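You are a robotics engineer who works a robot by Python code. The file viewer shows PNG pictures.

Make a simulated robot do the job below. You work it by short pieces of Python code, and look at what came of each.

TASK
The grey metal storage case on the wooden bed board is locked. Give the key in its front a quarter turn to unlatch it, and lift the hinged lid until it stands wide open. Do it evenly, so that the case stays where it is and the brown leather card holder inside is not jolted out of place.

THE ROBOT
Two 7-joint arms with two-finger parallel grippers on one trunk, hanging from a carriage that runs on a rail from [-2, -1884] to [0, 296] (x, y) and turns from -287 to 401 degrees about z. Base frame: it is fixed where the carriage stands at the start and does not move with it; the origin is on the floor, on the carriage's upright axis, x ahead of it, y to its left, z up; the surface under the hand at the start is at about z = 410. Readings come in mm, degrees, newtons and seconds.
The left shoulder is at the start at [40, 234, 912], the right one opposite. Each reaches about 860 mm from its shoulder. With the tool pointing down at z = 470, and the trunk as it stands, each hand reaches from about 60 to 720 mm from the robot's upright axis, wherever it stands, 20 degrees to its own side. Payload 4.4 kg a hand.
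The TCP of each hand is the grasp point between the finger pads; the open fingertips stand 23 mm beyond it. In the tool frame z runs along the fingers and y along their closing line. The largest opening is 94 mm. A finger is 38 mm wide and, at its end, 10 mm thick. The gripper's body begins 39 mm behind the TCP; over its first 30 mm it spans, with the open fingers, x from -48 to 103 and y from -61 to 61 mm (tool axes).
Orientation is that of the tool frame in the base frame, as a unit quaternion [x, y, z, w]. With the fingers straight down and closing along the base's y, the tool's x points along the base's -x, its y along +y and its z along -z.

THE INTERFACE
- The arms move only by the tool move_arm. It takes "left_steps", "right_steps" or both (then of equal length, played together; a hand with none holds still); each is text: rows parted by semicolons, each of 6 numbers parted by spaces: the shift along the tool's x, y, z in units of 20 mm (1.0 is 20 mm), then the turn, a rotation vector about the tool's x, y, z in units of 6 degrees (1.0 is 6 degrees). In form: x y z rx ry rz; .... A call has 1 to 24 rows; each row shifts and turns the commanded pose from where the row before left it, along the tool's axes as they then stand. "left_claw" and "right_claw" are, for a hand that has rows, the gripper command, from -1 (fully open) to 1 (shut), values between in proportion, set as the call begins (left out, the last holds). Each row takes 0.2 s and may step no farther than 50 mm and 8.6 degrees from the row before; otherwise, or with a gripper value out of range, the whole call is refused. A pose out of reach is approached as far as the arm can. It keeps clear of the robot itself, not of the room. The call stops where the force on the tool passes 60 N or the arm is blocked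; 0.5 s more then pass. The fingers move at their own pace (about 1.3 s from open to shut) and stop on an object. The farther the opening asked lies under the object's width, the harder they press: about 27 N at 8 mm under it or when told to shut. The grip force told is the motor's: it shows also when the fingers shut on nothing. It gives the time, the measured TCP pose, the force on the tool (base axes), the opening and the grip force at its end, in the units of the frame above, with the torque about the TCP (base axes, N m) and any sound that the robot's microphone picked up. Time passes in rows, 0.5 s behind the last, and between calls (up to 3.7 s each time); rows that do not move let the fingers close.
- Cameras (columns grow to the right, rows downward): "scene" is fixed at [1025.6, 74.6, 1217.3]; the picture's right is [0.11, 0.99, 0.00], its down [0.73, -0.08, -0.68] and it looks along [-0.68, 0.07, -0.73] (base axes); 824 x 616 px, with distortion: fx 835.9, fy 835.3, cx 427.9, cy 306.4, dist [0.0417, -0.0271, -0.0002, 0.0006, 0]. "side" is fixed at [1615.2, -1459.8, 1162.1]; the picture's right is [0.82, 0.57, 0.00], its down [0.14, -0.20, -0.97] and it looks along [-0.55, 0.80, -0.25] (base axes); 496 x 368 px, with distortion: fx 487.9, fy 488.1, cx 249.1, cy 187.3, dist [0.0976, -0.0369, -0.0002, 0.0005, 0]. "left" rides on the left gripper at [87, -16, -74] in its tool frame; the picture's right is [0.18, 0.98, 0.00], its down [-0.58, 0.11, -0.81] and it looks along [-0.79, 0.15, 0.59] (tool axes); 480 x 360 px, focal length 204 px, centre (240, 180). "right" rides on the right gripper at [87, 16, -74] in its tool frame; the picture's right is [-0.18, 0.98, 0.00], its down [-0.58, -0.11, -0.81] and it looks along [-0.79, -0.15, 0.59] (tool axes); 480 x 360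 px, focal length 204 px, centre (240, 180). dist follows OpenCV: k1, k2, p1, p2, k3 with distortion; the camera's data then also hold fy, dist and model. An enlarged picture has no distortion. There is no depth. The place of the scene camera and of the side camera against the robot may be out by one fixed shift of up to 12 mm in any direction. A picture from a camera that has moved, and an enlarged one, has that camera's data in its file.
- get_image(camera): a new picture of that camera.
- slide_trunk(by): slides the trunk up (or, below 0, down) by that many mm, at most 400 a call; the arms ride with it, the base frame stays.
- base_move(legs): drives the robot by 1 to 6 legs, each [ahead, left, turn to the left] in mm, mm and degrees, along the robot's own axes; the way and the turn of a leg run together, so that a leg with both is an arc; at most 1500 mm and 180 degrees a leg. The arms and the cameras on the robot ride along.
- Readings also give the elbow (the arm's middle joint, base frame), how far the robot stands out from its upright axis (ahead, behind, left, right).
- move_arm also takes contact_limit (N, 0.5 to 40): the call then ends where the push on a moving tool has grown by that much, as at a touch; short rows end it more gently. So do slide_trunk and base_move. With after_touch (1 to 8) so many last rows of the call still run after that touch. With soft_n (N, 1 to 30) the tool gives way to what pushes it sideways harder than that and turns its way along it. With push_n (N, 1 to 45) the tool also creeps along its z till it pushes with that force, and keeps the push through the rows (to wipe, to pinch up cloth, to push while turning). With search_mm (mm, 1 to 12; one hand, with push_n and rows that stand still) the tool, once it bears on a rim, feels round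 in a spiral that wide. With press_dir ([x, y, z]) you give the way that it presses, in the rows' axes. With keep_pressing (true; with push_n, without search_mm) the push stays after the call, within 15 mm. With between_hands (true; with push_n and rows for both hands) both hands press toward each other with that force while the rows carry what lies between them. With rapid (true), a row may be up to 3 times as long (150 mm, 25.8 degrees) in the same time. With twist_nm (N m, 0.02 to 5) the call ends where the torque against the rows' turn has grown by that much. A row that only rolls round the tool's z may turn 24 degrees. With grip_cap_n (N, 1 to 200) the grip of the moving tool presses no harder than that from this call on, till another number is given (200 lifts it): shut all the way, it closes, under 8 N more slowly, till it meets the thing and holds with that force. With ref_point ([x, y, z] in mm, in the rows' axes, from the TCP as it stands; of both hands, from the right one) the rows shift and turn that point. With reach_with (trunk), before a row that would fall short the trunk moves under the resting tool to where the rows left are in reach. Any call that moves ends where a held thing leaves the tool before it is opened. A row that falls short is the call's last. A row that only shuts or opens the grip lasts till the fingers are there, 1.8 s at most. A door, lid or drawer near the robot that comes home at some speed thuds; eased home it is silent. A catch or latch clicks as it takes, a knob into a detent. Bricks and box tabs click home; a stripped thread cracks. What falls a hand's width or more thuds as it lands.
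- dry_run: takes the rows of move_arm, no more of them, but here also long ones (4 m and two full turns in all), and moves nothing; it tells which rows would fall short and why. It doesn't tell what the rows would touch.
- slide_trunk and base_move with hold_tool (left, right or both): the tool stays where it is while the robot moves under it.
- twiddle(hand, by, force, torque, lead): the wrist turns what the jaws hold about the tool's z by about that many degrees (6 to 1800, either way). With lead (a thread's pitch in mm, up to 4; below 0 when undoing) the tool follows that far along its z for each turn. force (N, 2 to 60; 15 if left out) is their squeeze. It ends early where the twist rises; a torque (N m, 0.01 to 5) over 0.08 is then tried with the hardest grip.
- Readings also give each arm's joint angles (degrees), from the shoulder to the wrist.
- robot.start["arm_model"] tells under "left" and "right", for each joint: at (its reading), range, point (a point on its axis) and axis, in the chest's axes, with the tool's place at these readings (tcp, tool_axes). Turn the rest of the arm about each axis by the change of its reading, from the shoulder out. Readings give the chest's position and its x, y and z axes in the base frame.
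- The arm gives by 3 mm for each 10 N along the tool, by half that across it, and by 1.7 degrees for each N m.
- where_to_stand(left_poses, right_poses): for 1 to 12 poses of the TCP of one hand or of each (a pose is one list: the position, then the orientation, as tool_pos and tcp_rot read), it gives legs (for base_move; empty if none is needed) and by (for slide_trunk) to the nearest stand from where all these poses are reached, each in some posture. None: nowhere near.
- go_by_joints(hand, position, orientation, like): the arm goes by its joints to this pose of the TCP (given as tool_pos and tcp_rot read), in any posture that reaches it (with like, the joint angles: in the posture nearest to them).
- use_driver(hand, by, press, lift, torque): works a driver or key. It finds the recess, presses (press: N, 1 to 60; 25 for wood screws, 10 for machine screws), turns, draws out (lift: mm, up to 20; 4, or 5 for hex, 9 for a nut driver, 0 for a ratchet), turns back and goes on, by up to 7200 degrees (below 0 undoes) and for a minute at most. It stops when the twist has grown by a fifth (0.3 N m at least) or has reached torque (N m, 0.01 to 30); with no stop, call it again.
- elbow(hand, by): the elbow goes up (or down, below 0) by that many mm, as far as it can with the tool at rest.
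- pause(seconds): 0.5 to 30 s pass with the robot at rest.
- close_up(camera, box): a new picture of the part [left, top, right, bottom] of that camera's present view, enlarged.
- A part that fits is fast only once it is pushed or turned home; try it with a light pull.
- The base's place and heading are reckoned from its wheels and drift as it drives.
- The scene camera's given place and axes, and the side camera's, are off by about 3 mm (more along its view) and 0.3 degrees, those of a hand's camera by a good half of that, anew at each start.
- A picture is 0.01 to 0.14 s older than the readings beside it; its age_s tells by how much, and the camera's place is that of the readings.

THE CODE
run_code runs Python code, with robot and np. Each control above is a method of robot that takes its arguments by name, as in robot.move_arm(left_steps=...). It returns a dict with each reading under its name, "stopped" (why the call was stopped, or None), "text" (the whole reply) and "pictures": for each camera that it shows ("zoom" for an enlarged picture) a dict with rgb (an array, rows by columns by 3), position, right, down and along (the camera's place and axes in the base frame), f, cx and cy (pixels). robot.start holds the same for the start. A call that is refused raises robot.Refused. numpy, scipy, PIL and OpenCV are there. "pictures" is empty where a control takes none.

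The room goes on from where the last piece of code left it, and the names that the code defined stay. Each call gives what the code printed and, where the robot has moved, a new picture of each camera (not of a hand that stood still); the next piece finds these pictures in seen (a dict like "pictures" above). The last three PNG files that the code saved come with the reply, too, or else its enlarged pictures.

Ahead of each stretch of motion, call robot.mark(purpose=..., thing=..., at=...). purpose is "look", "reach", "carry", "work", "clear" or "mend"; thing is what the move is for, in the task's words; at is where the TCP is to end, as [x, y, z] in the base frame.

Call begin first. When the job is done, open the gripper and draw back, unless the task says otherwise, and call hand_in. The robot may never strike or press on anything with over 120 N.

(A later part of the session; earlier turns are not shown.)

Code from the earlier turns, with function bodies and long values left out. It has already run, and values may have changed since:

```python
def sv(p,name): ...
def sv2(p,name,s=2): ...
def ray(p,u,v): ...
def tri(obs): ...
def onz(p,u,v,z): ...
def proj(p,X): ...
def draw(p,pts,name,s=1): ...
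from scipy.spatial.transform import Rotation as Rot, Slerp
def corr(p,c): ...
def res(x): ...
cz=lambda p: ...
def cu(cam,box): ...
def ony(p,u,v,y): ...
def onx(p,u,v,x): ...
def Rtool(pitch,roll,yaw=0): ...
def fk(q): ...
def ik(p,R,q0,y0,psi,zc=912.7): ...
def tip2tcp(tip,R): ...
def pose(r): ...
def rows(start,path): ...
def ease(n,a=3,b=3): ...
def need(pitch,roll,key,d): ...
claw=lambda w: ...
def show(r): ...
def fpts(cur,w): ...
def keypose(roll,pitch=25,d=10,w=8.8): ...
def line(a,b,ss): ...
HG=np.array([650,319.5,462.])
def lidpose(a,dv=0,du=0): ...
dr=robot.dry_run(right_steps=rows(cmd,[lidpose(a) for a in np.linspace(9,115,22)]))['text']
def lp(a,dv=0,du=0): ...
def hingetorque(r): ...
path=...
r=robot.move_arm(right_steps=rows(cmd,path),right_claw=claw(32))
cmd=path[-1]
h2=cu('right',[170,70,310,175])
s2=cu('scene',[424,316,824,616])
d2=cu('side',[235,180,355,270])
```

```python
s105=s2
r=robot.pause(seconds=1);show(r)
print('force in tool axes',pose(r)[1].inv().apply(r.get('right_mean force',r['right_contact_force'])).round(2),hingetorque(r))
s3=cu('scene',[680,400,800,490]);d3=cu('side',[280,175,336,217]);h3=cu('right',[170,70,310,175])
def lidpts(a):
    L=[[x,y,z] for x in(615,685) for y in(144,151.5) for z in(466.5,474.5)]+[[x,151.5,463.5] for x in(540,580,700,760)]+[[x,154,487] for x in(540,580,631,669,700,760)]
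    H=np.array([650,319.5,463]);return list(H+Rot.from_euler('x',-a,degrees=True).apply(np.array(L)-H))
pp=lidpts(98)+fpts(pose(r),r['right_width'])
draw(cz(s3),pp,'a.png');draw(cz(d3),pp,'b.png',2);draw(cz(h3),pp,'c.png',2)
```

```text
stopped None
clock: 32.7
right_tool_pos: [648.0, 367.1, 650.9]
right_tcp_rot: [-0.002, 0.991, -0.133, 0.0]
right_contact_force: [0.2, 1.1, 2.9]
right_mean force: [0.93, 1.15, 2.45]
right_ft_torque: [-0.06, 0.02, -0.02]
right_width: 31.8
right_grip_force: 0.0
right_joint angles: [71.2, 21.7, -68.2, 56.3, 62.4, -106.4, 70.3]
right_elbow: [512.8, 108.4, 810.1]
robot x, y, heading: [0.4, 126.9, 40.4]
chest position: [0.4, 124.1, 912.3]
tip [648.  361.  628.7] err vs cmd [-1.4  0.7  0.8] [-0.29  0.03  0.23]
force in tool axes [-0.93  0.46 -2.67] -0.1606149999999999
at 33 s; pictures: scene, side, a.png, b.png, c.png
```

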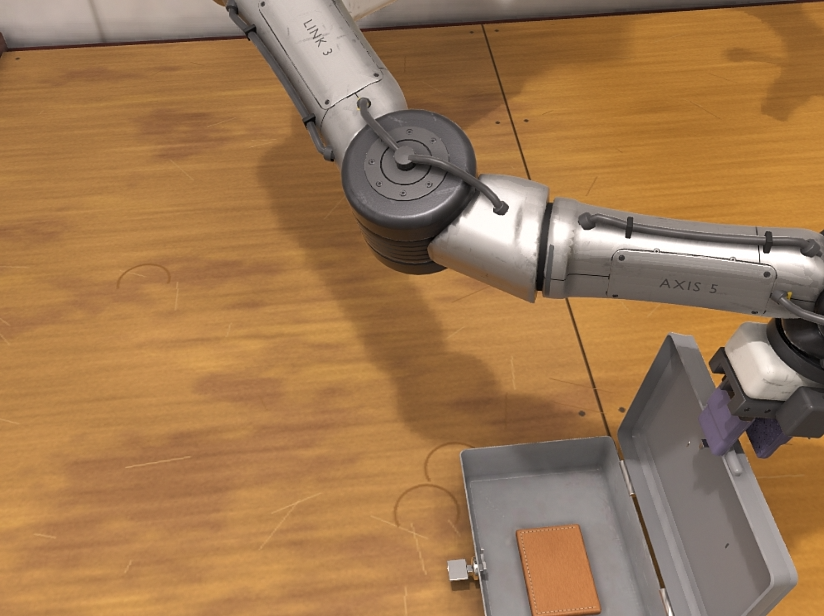

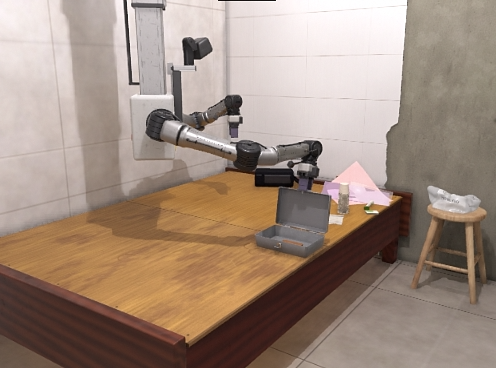

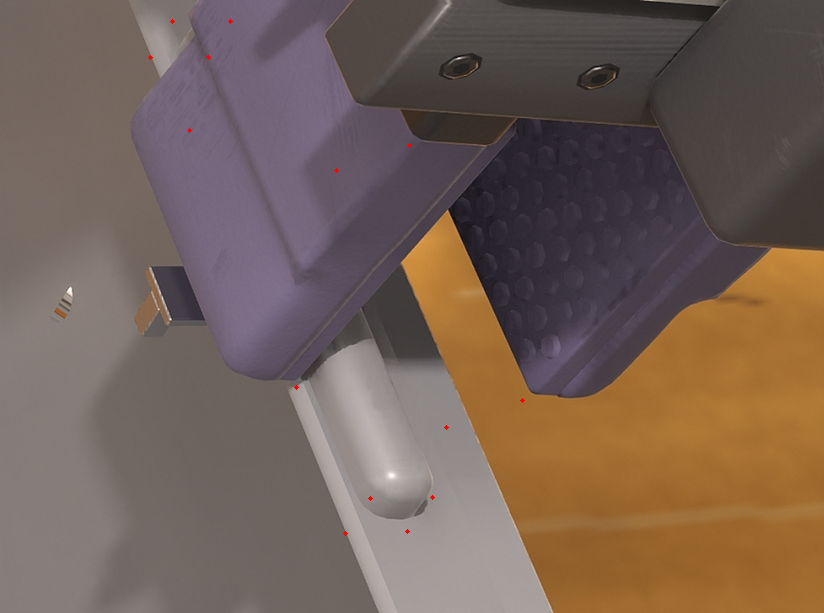

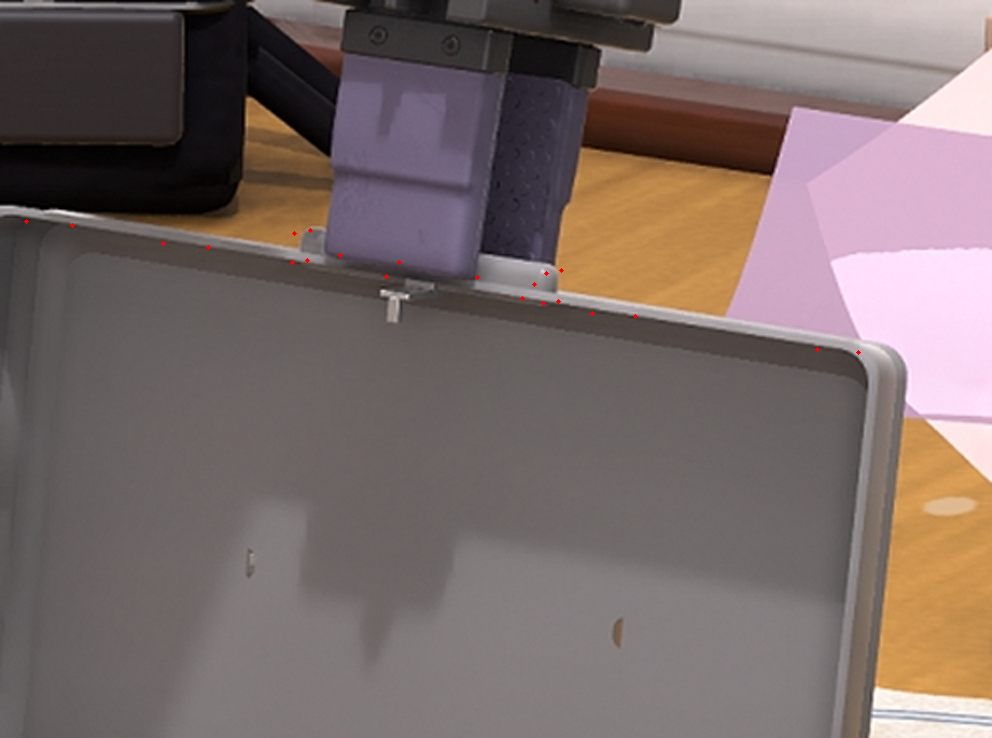

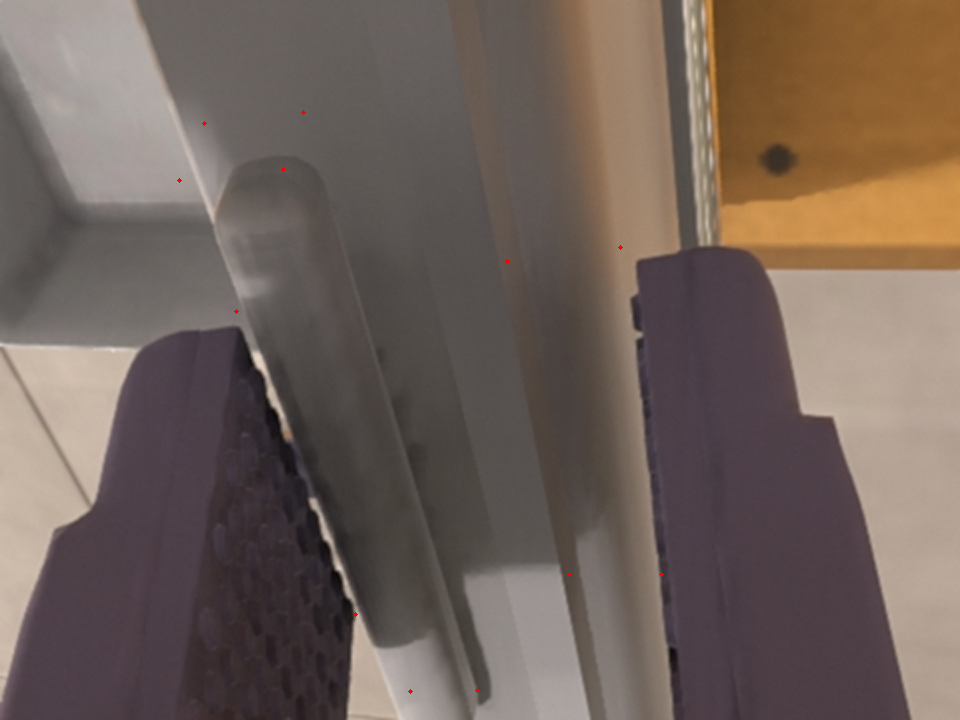

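```python
path=[lp(105,dv,du) for dv,du in((-12.5,0),(-13.7,-0.1),(-15,-0.1),(-15,0),(-15,0.3),(-15,0.7),(-15,1.1),(-15,1.5))]
robot.mark(purpose='work',thing='the hinged lid',at=[float(v) for v in path[-1][0]])
r=robot.move_arm(right_steps=rows(cmd,path),right_claw=claw(15.5))
cmd=path[-1];show(r)
print('force in tool axes',pose(r)[1].inv().apply(r['right_contact_force']).round(1),hingetorque(r))
s3=cu('scene',[680,400,800,490]);s2=cu('scene',[424,316,824,616]);h3=cu('right',[170,70,310,175])
pp=lidpts(102)+fpts(pose(r),r['right_width'])
draw(cz(s3),pp,'a.png');draw(cz(s2),[],'b.png');draw(cz(h3),[],'c.png',2)
```

```text
max step [1.3 0. ] 8
stopped None
clock: 35.9
right_tool_pos: [646.8, 364.4, 650.4]
right_tcp_rot: [-0.001, 0.992, -0.129, 0.0]
right_contact_force: [-0.3, 1.3, -0.8]
right_ft_torque: [0.01, 0.02, -0.02]
right_width: 14.7
right_grip_force: 0.3
right_joint angles: [70.9, 22.3, -67.9, 57.1, 62.5, -106.3, 70.5]
right_elbow: [517.8, 110.3, 804.5]
right joints allow a turn about the tool's z of: [110.0, -240.0]
robot x, y, heading: [0.4, 126.9, 40.4]
chest position: [-1.6, 125.3, 911.4]
tip [646.8 358.5 628.2] err vs cmd [-2.6  0.5 -1.9] [0.18 0.01 0.11]
force in tool axes [0.3 1.5 0.4] -0.27083999999999997
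at 36 s; pictures: scene, right, side, a.png, b.png, c.png
```

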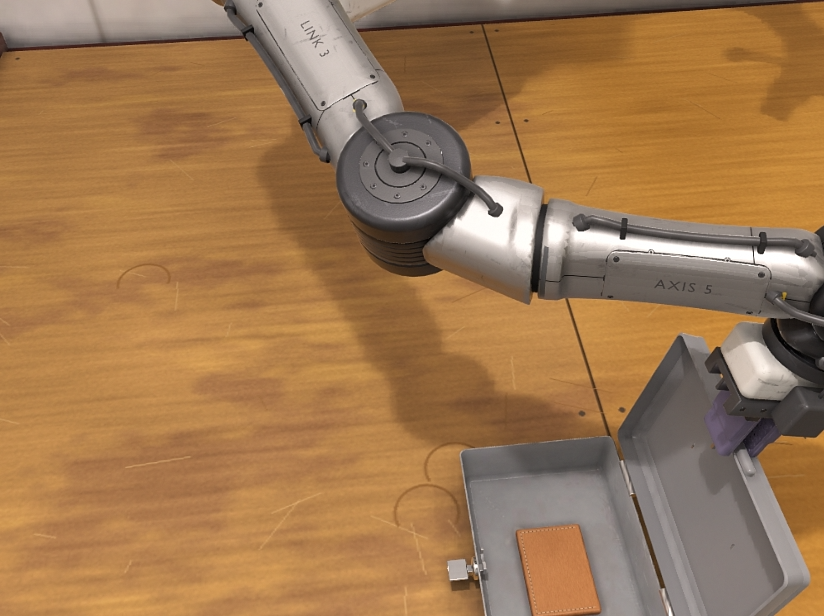

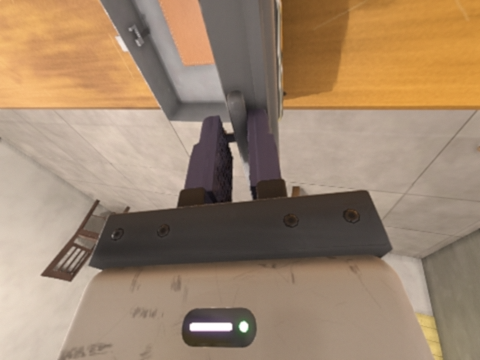

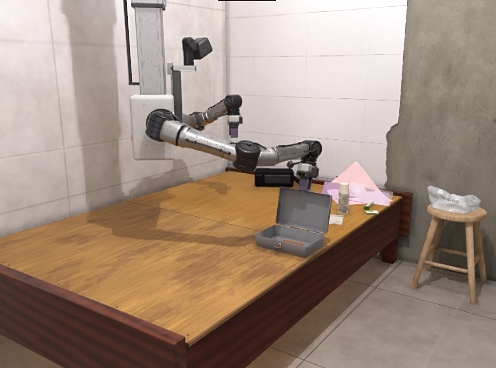

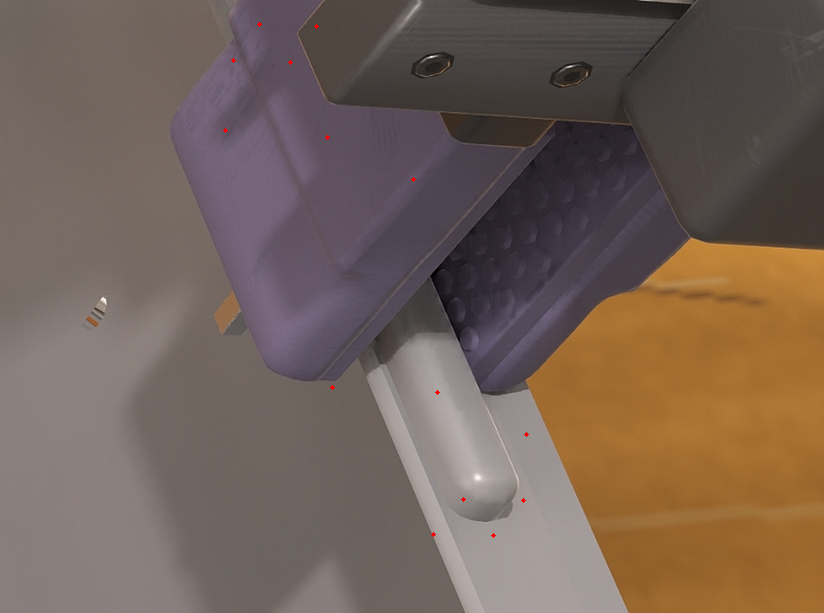

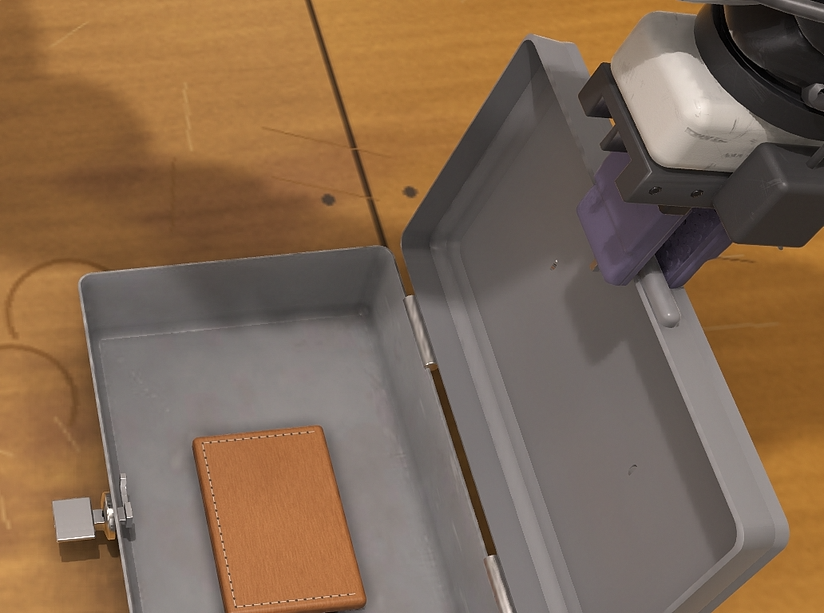

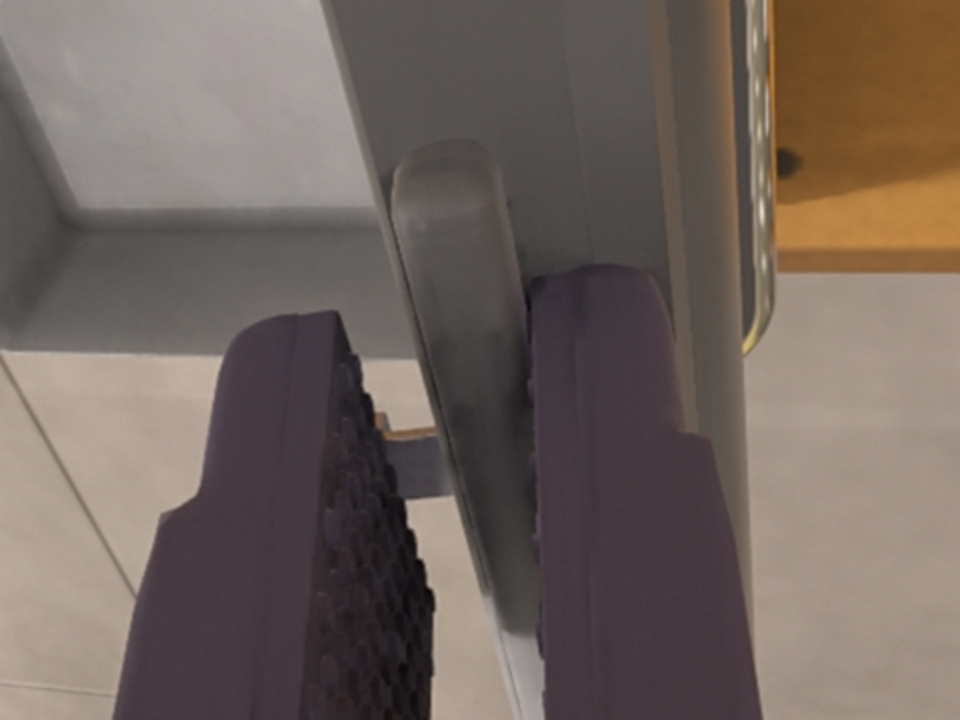

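```python
path=[lp(a,dv,1.8) for a,dv in((105.3,-16),(106,-18),(106.7,-20),(107.3,-21),(108.2,-21),(109.3,-21),(110.4,-21),(111.5,-21),(112.6,-21),(113.7,-21),(114.7,-21),(115.5,-21))]
robot.mark(purpose='work',thing='the hinged lid',at=[float(v) for v in path[-1][0]])
r=robot.move_arm(right_steps=rows(cmd,path),right_claw=claw(50))
cmd=path[-1];show(r)
print('force in tool axes',pose(r)[1].inv().apply(r['right_contact_force']).round(1),hingetorque(r))
s3=cu('scene',[704,400,824,490]);s2=cu('scene',[424,316,824,616]);h3=cu('right',[170,70,310,175])
pp=lidpts(110)+fpts(pose(r),r['right_width'])
draw(cz(s3),pp,'a.png');draw(cz(s2),[],'b.png');draw(cz(h3),[],'c.png',2)
```

```text
max step [3.8 1.1] 12
stopped None
clock: 38.8
right_tool_pos: [647.9, 393.1, 643.2]
right_tcp_rot: [-0.001, 0.975, -0.222, -0.001]
right_contact_force: [0.7, 0.3, 0.8]
right_ft_torque: [-0.01, -0.02, 0.0]
right_width: 49.4
right_grip_force: 0.2
right_joint angles: [75.1, 9.3, -73.3, 34.1, 58.6, -108.5, 62.3]
right_elbow: [477.6, 185.3, 822.2]
right joints allow a turn about the tool's z of: [110.0, -230.0]
robot x, y, heading: [0.4, 126.9, 40.4]
chest position: [-1.3, 125.0, 911.4]
tip [647.9 383.1 622.5] err vs cmd [-1.5  0.6 -0.7] [-0.15  0.14  0.09]
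force in tool axes [-0.7 -0.1 -0.9] -0.00547999999999999
at 39 s; pictures: scene, right, side, a.png, b.png, c.png
```

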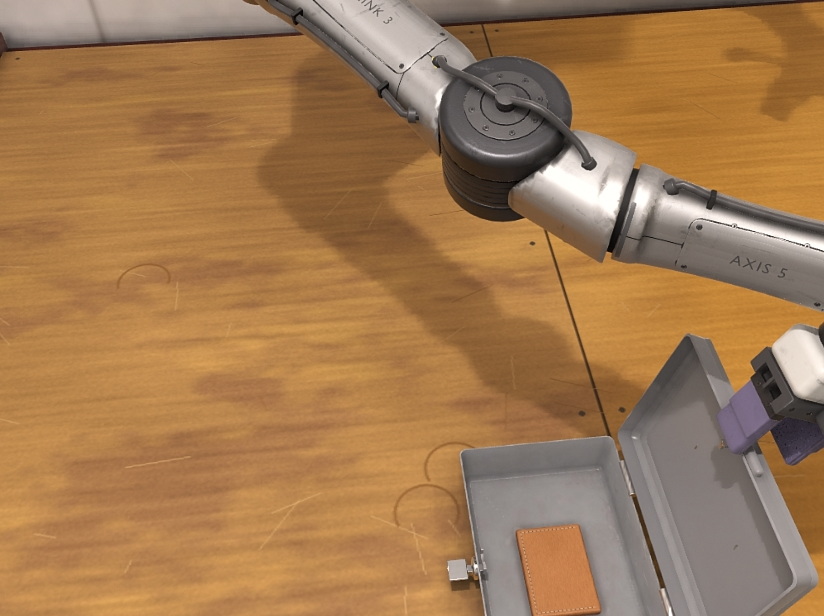

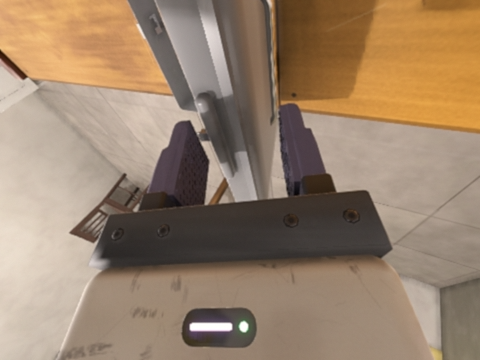

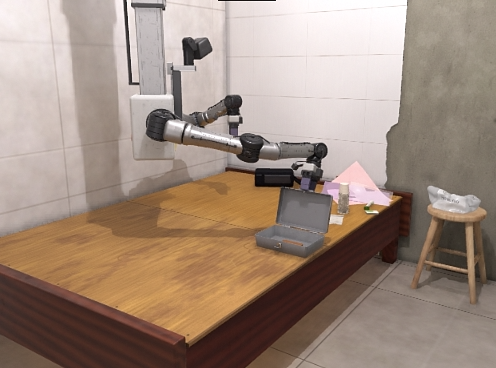

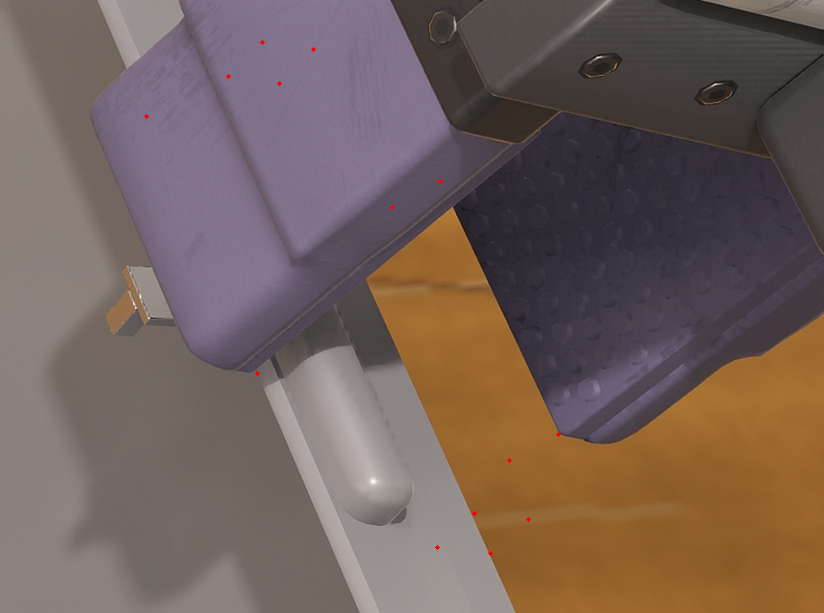

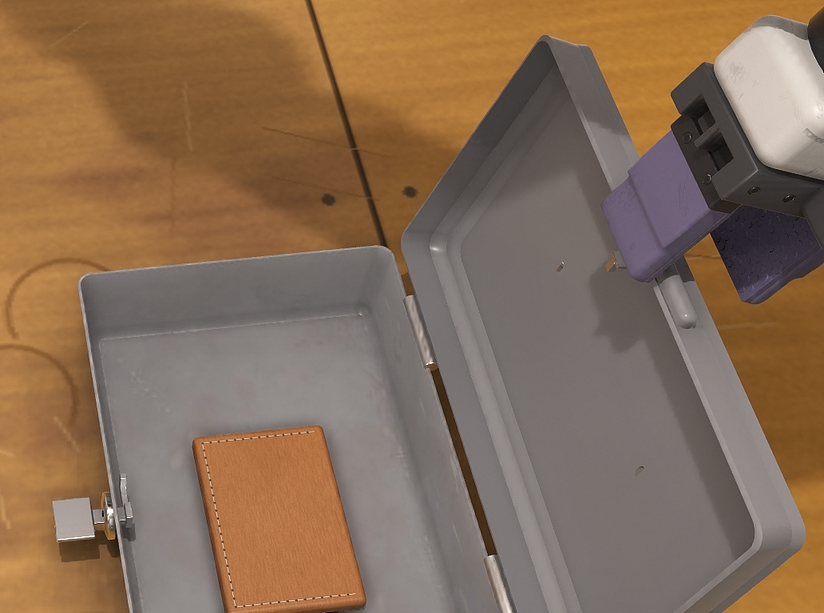

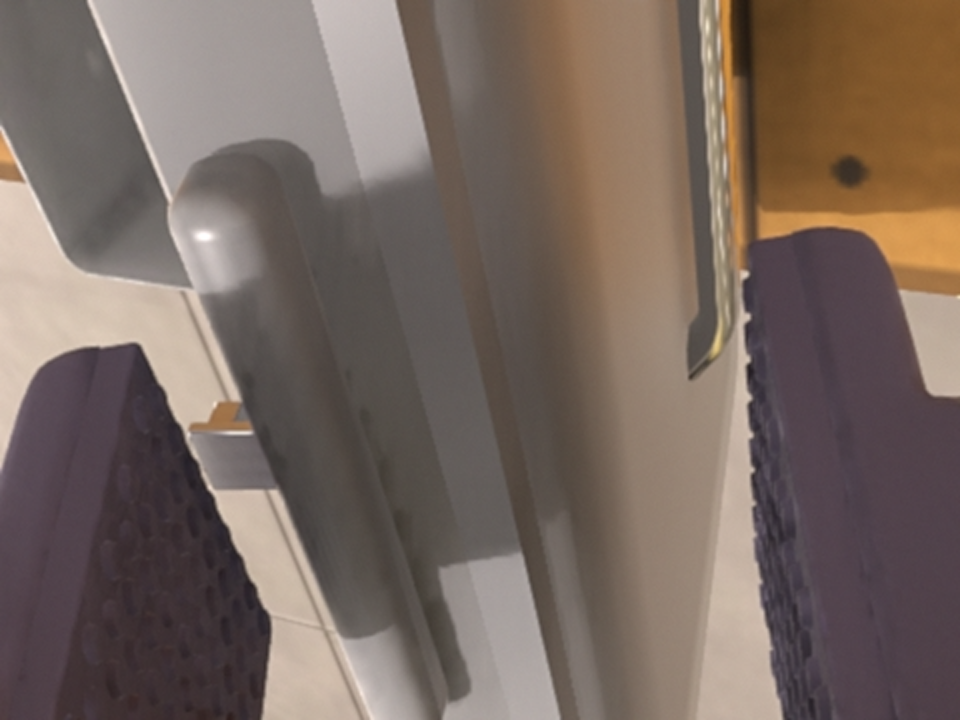

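```python
endp=np.array([600,320,755.]);endR=Rtool(86,-90);cc=cmd[0]+[-3,-3,75]
sl=Slerp([0,1],Rot.concatenate([cmd[1],endR]))
path=[((1-s)**2*cmd[0]+2*s*(1-s)*cc+s*s*endp,sl(s)) for s in ease(9,2,2)]
st=rows(cmd,path);t=robot.dry_run(right_steps=st)['text'];print(t)
if 'every row is in reach' in t:
    robot.mark(purpose='clear',thing='the hinged lid',at=[float(v) for v in endp])
    r=robot.move_arm(right_steps=st,right_claw=-1)
    cmd=path[-1];show(r)
    sf=cu('scene',[420,400,700,616]);s2=cu('scene',[424,316,824,616]);df=cu('side',[235,165,375,270])
    draw(cz(sf),[],'a.png');draw(cz(s2),lidpts(104.5),'b.png');draw(cz(df),[],'c.png',2)
```

```text
max step [22.9  4.2] 9
every row is in reach
stopped None
clock: 41.5
right_tool_pos: [598.0, 320.4, 753.4]
right_tcp_rot: [-0.004, 0.999, 0.034, -0.001]
right_contact_force: [0.0, 0.0, 0.3]
right_ft_torque: [0.0, 0.0, 0.01]
right_width: 93.9
right_grip_force: 0.0
right_joint angles: [74.0, 40.5, -65.2, 91.1, 78.1, -100.2, 86.5]
right_elbow: [548.6, -4.5, 843.0]
right joints allow a turn about the tool's z of: [90.0, -260.0]
robot x, y, heading: [0.4, 126.9, 40.4]
chest position: [-1.2, 124.9, 911.1]
tip [597.9 322.  730.5] err vs cmd [-2.   0.4 -1.6] [-0.1   0.1   0.46]
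at 42 s; pictures: scene, right, side, a.png, b.png, c.png
```

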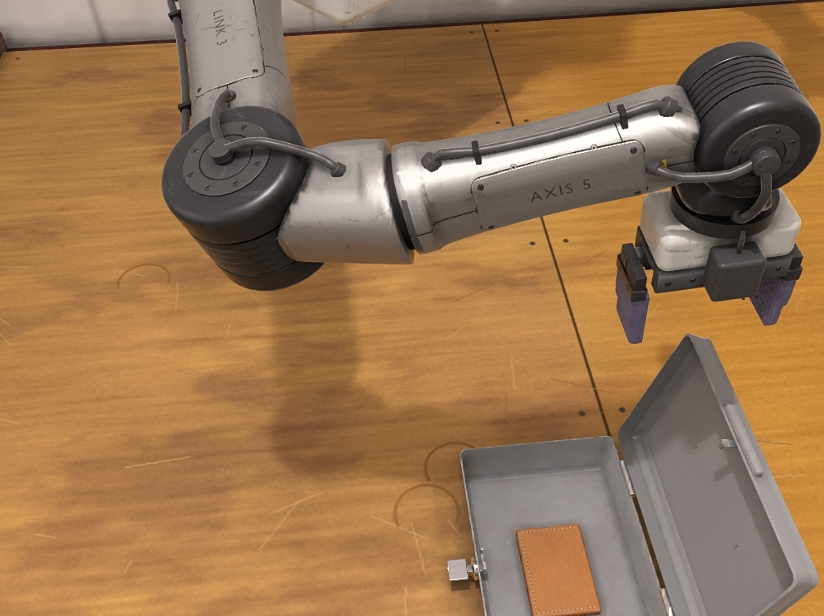

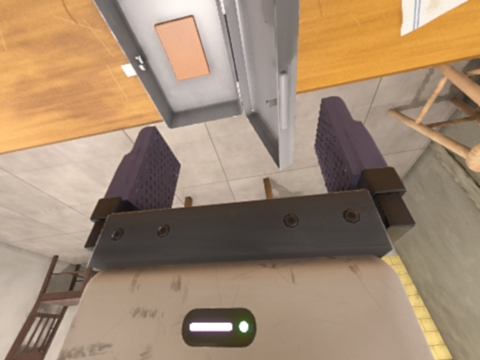

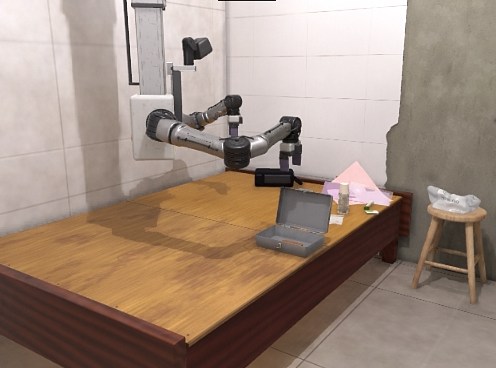

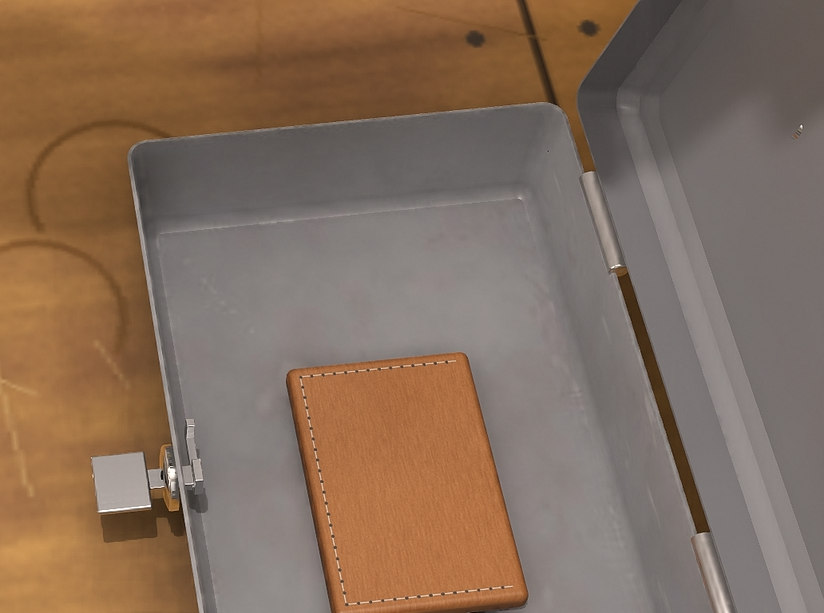

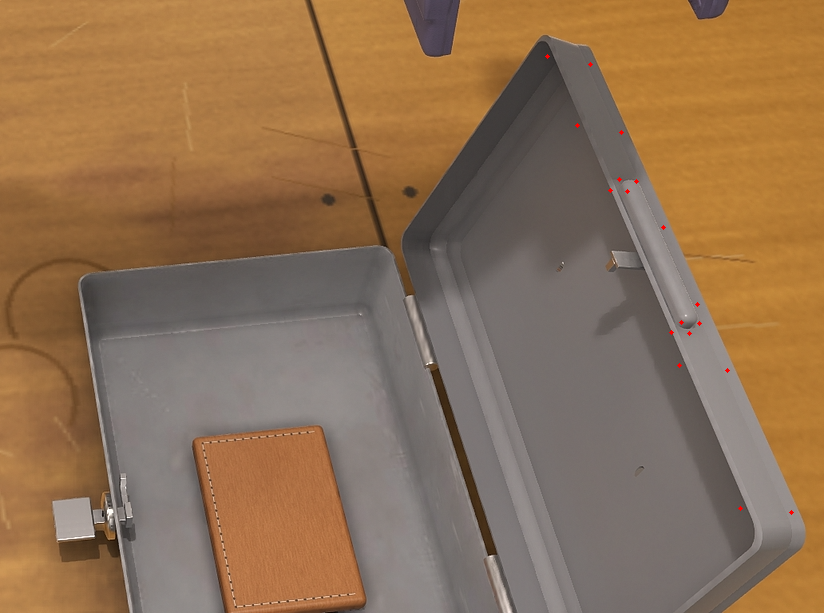

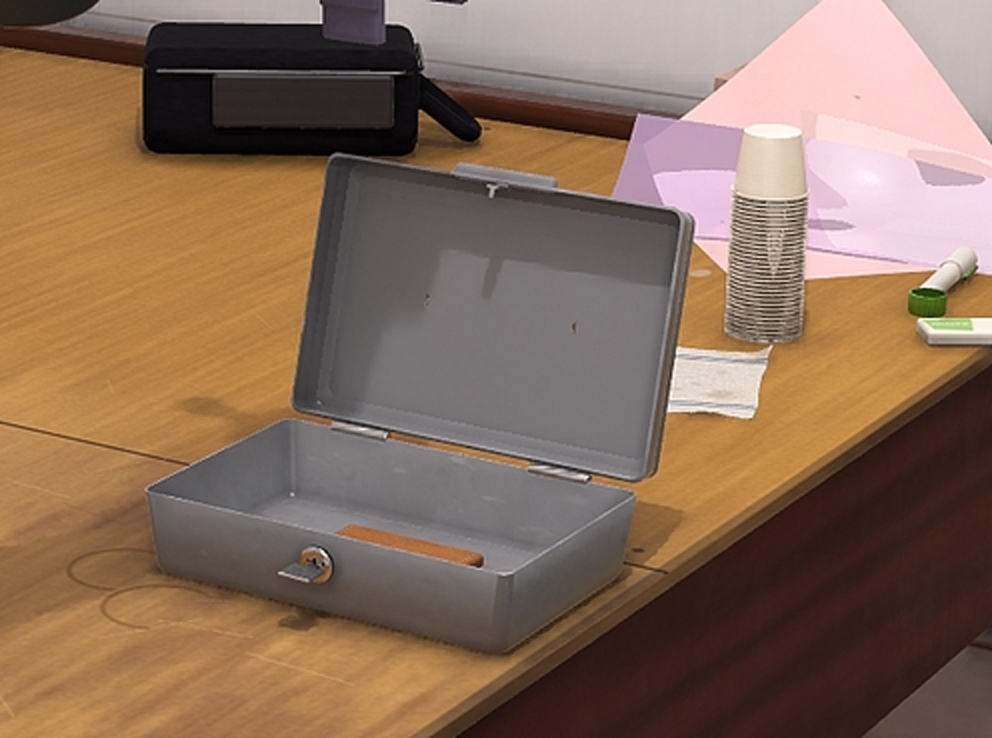

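Request:
hand_in()

```text
Handed in.
```

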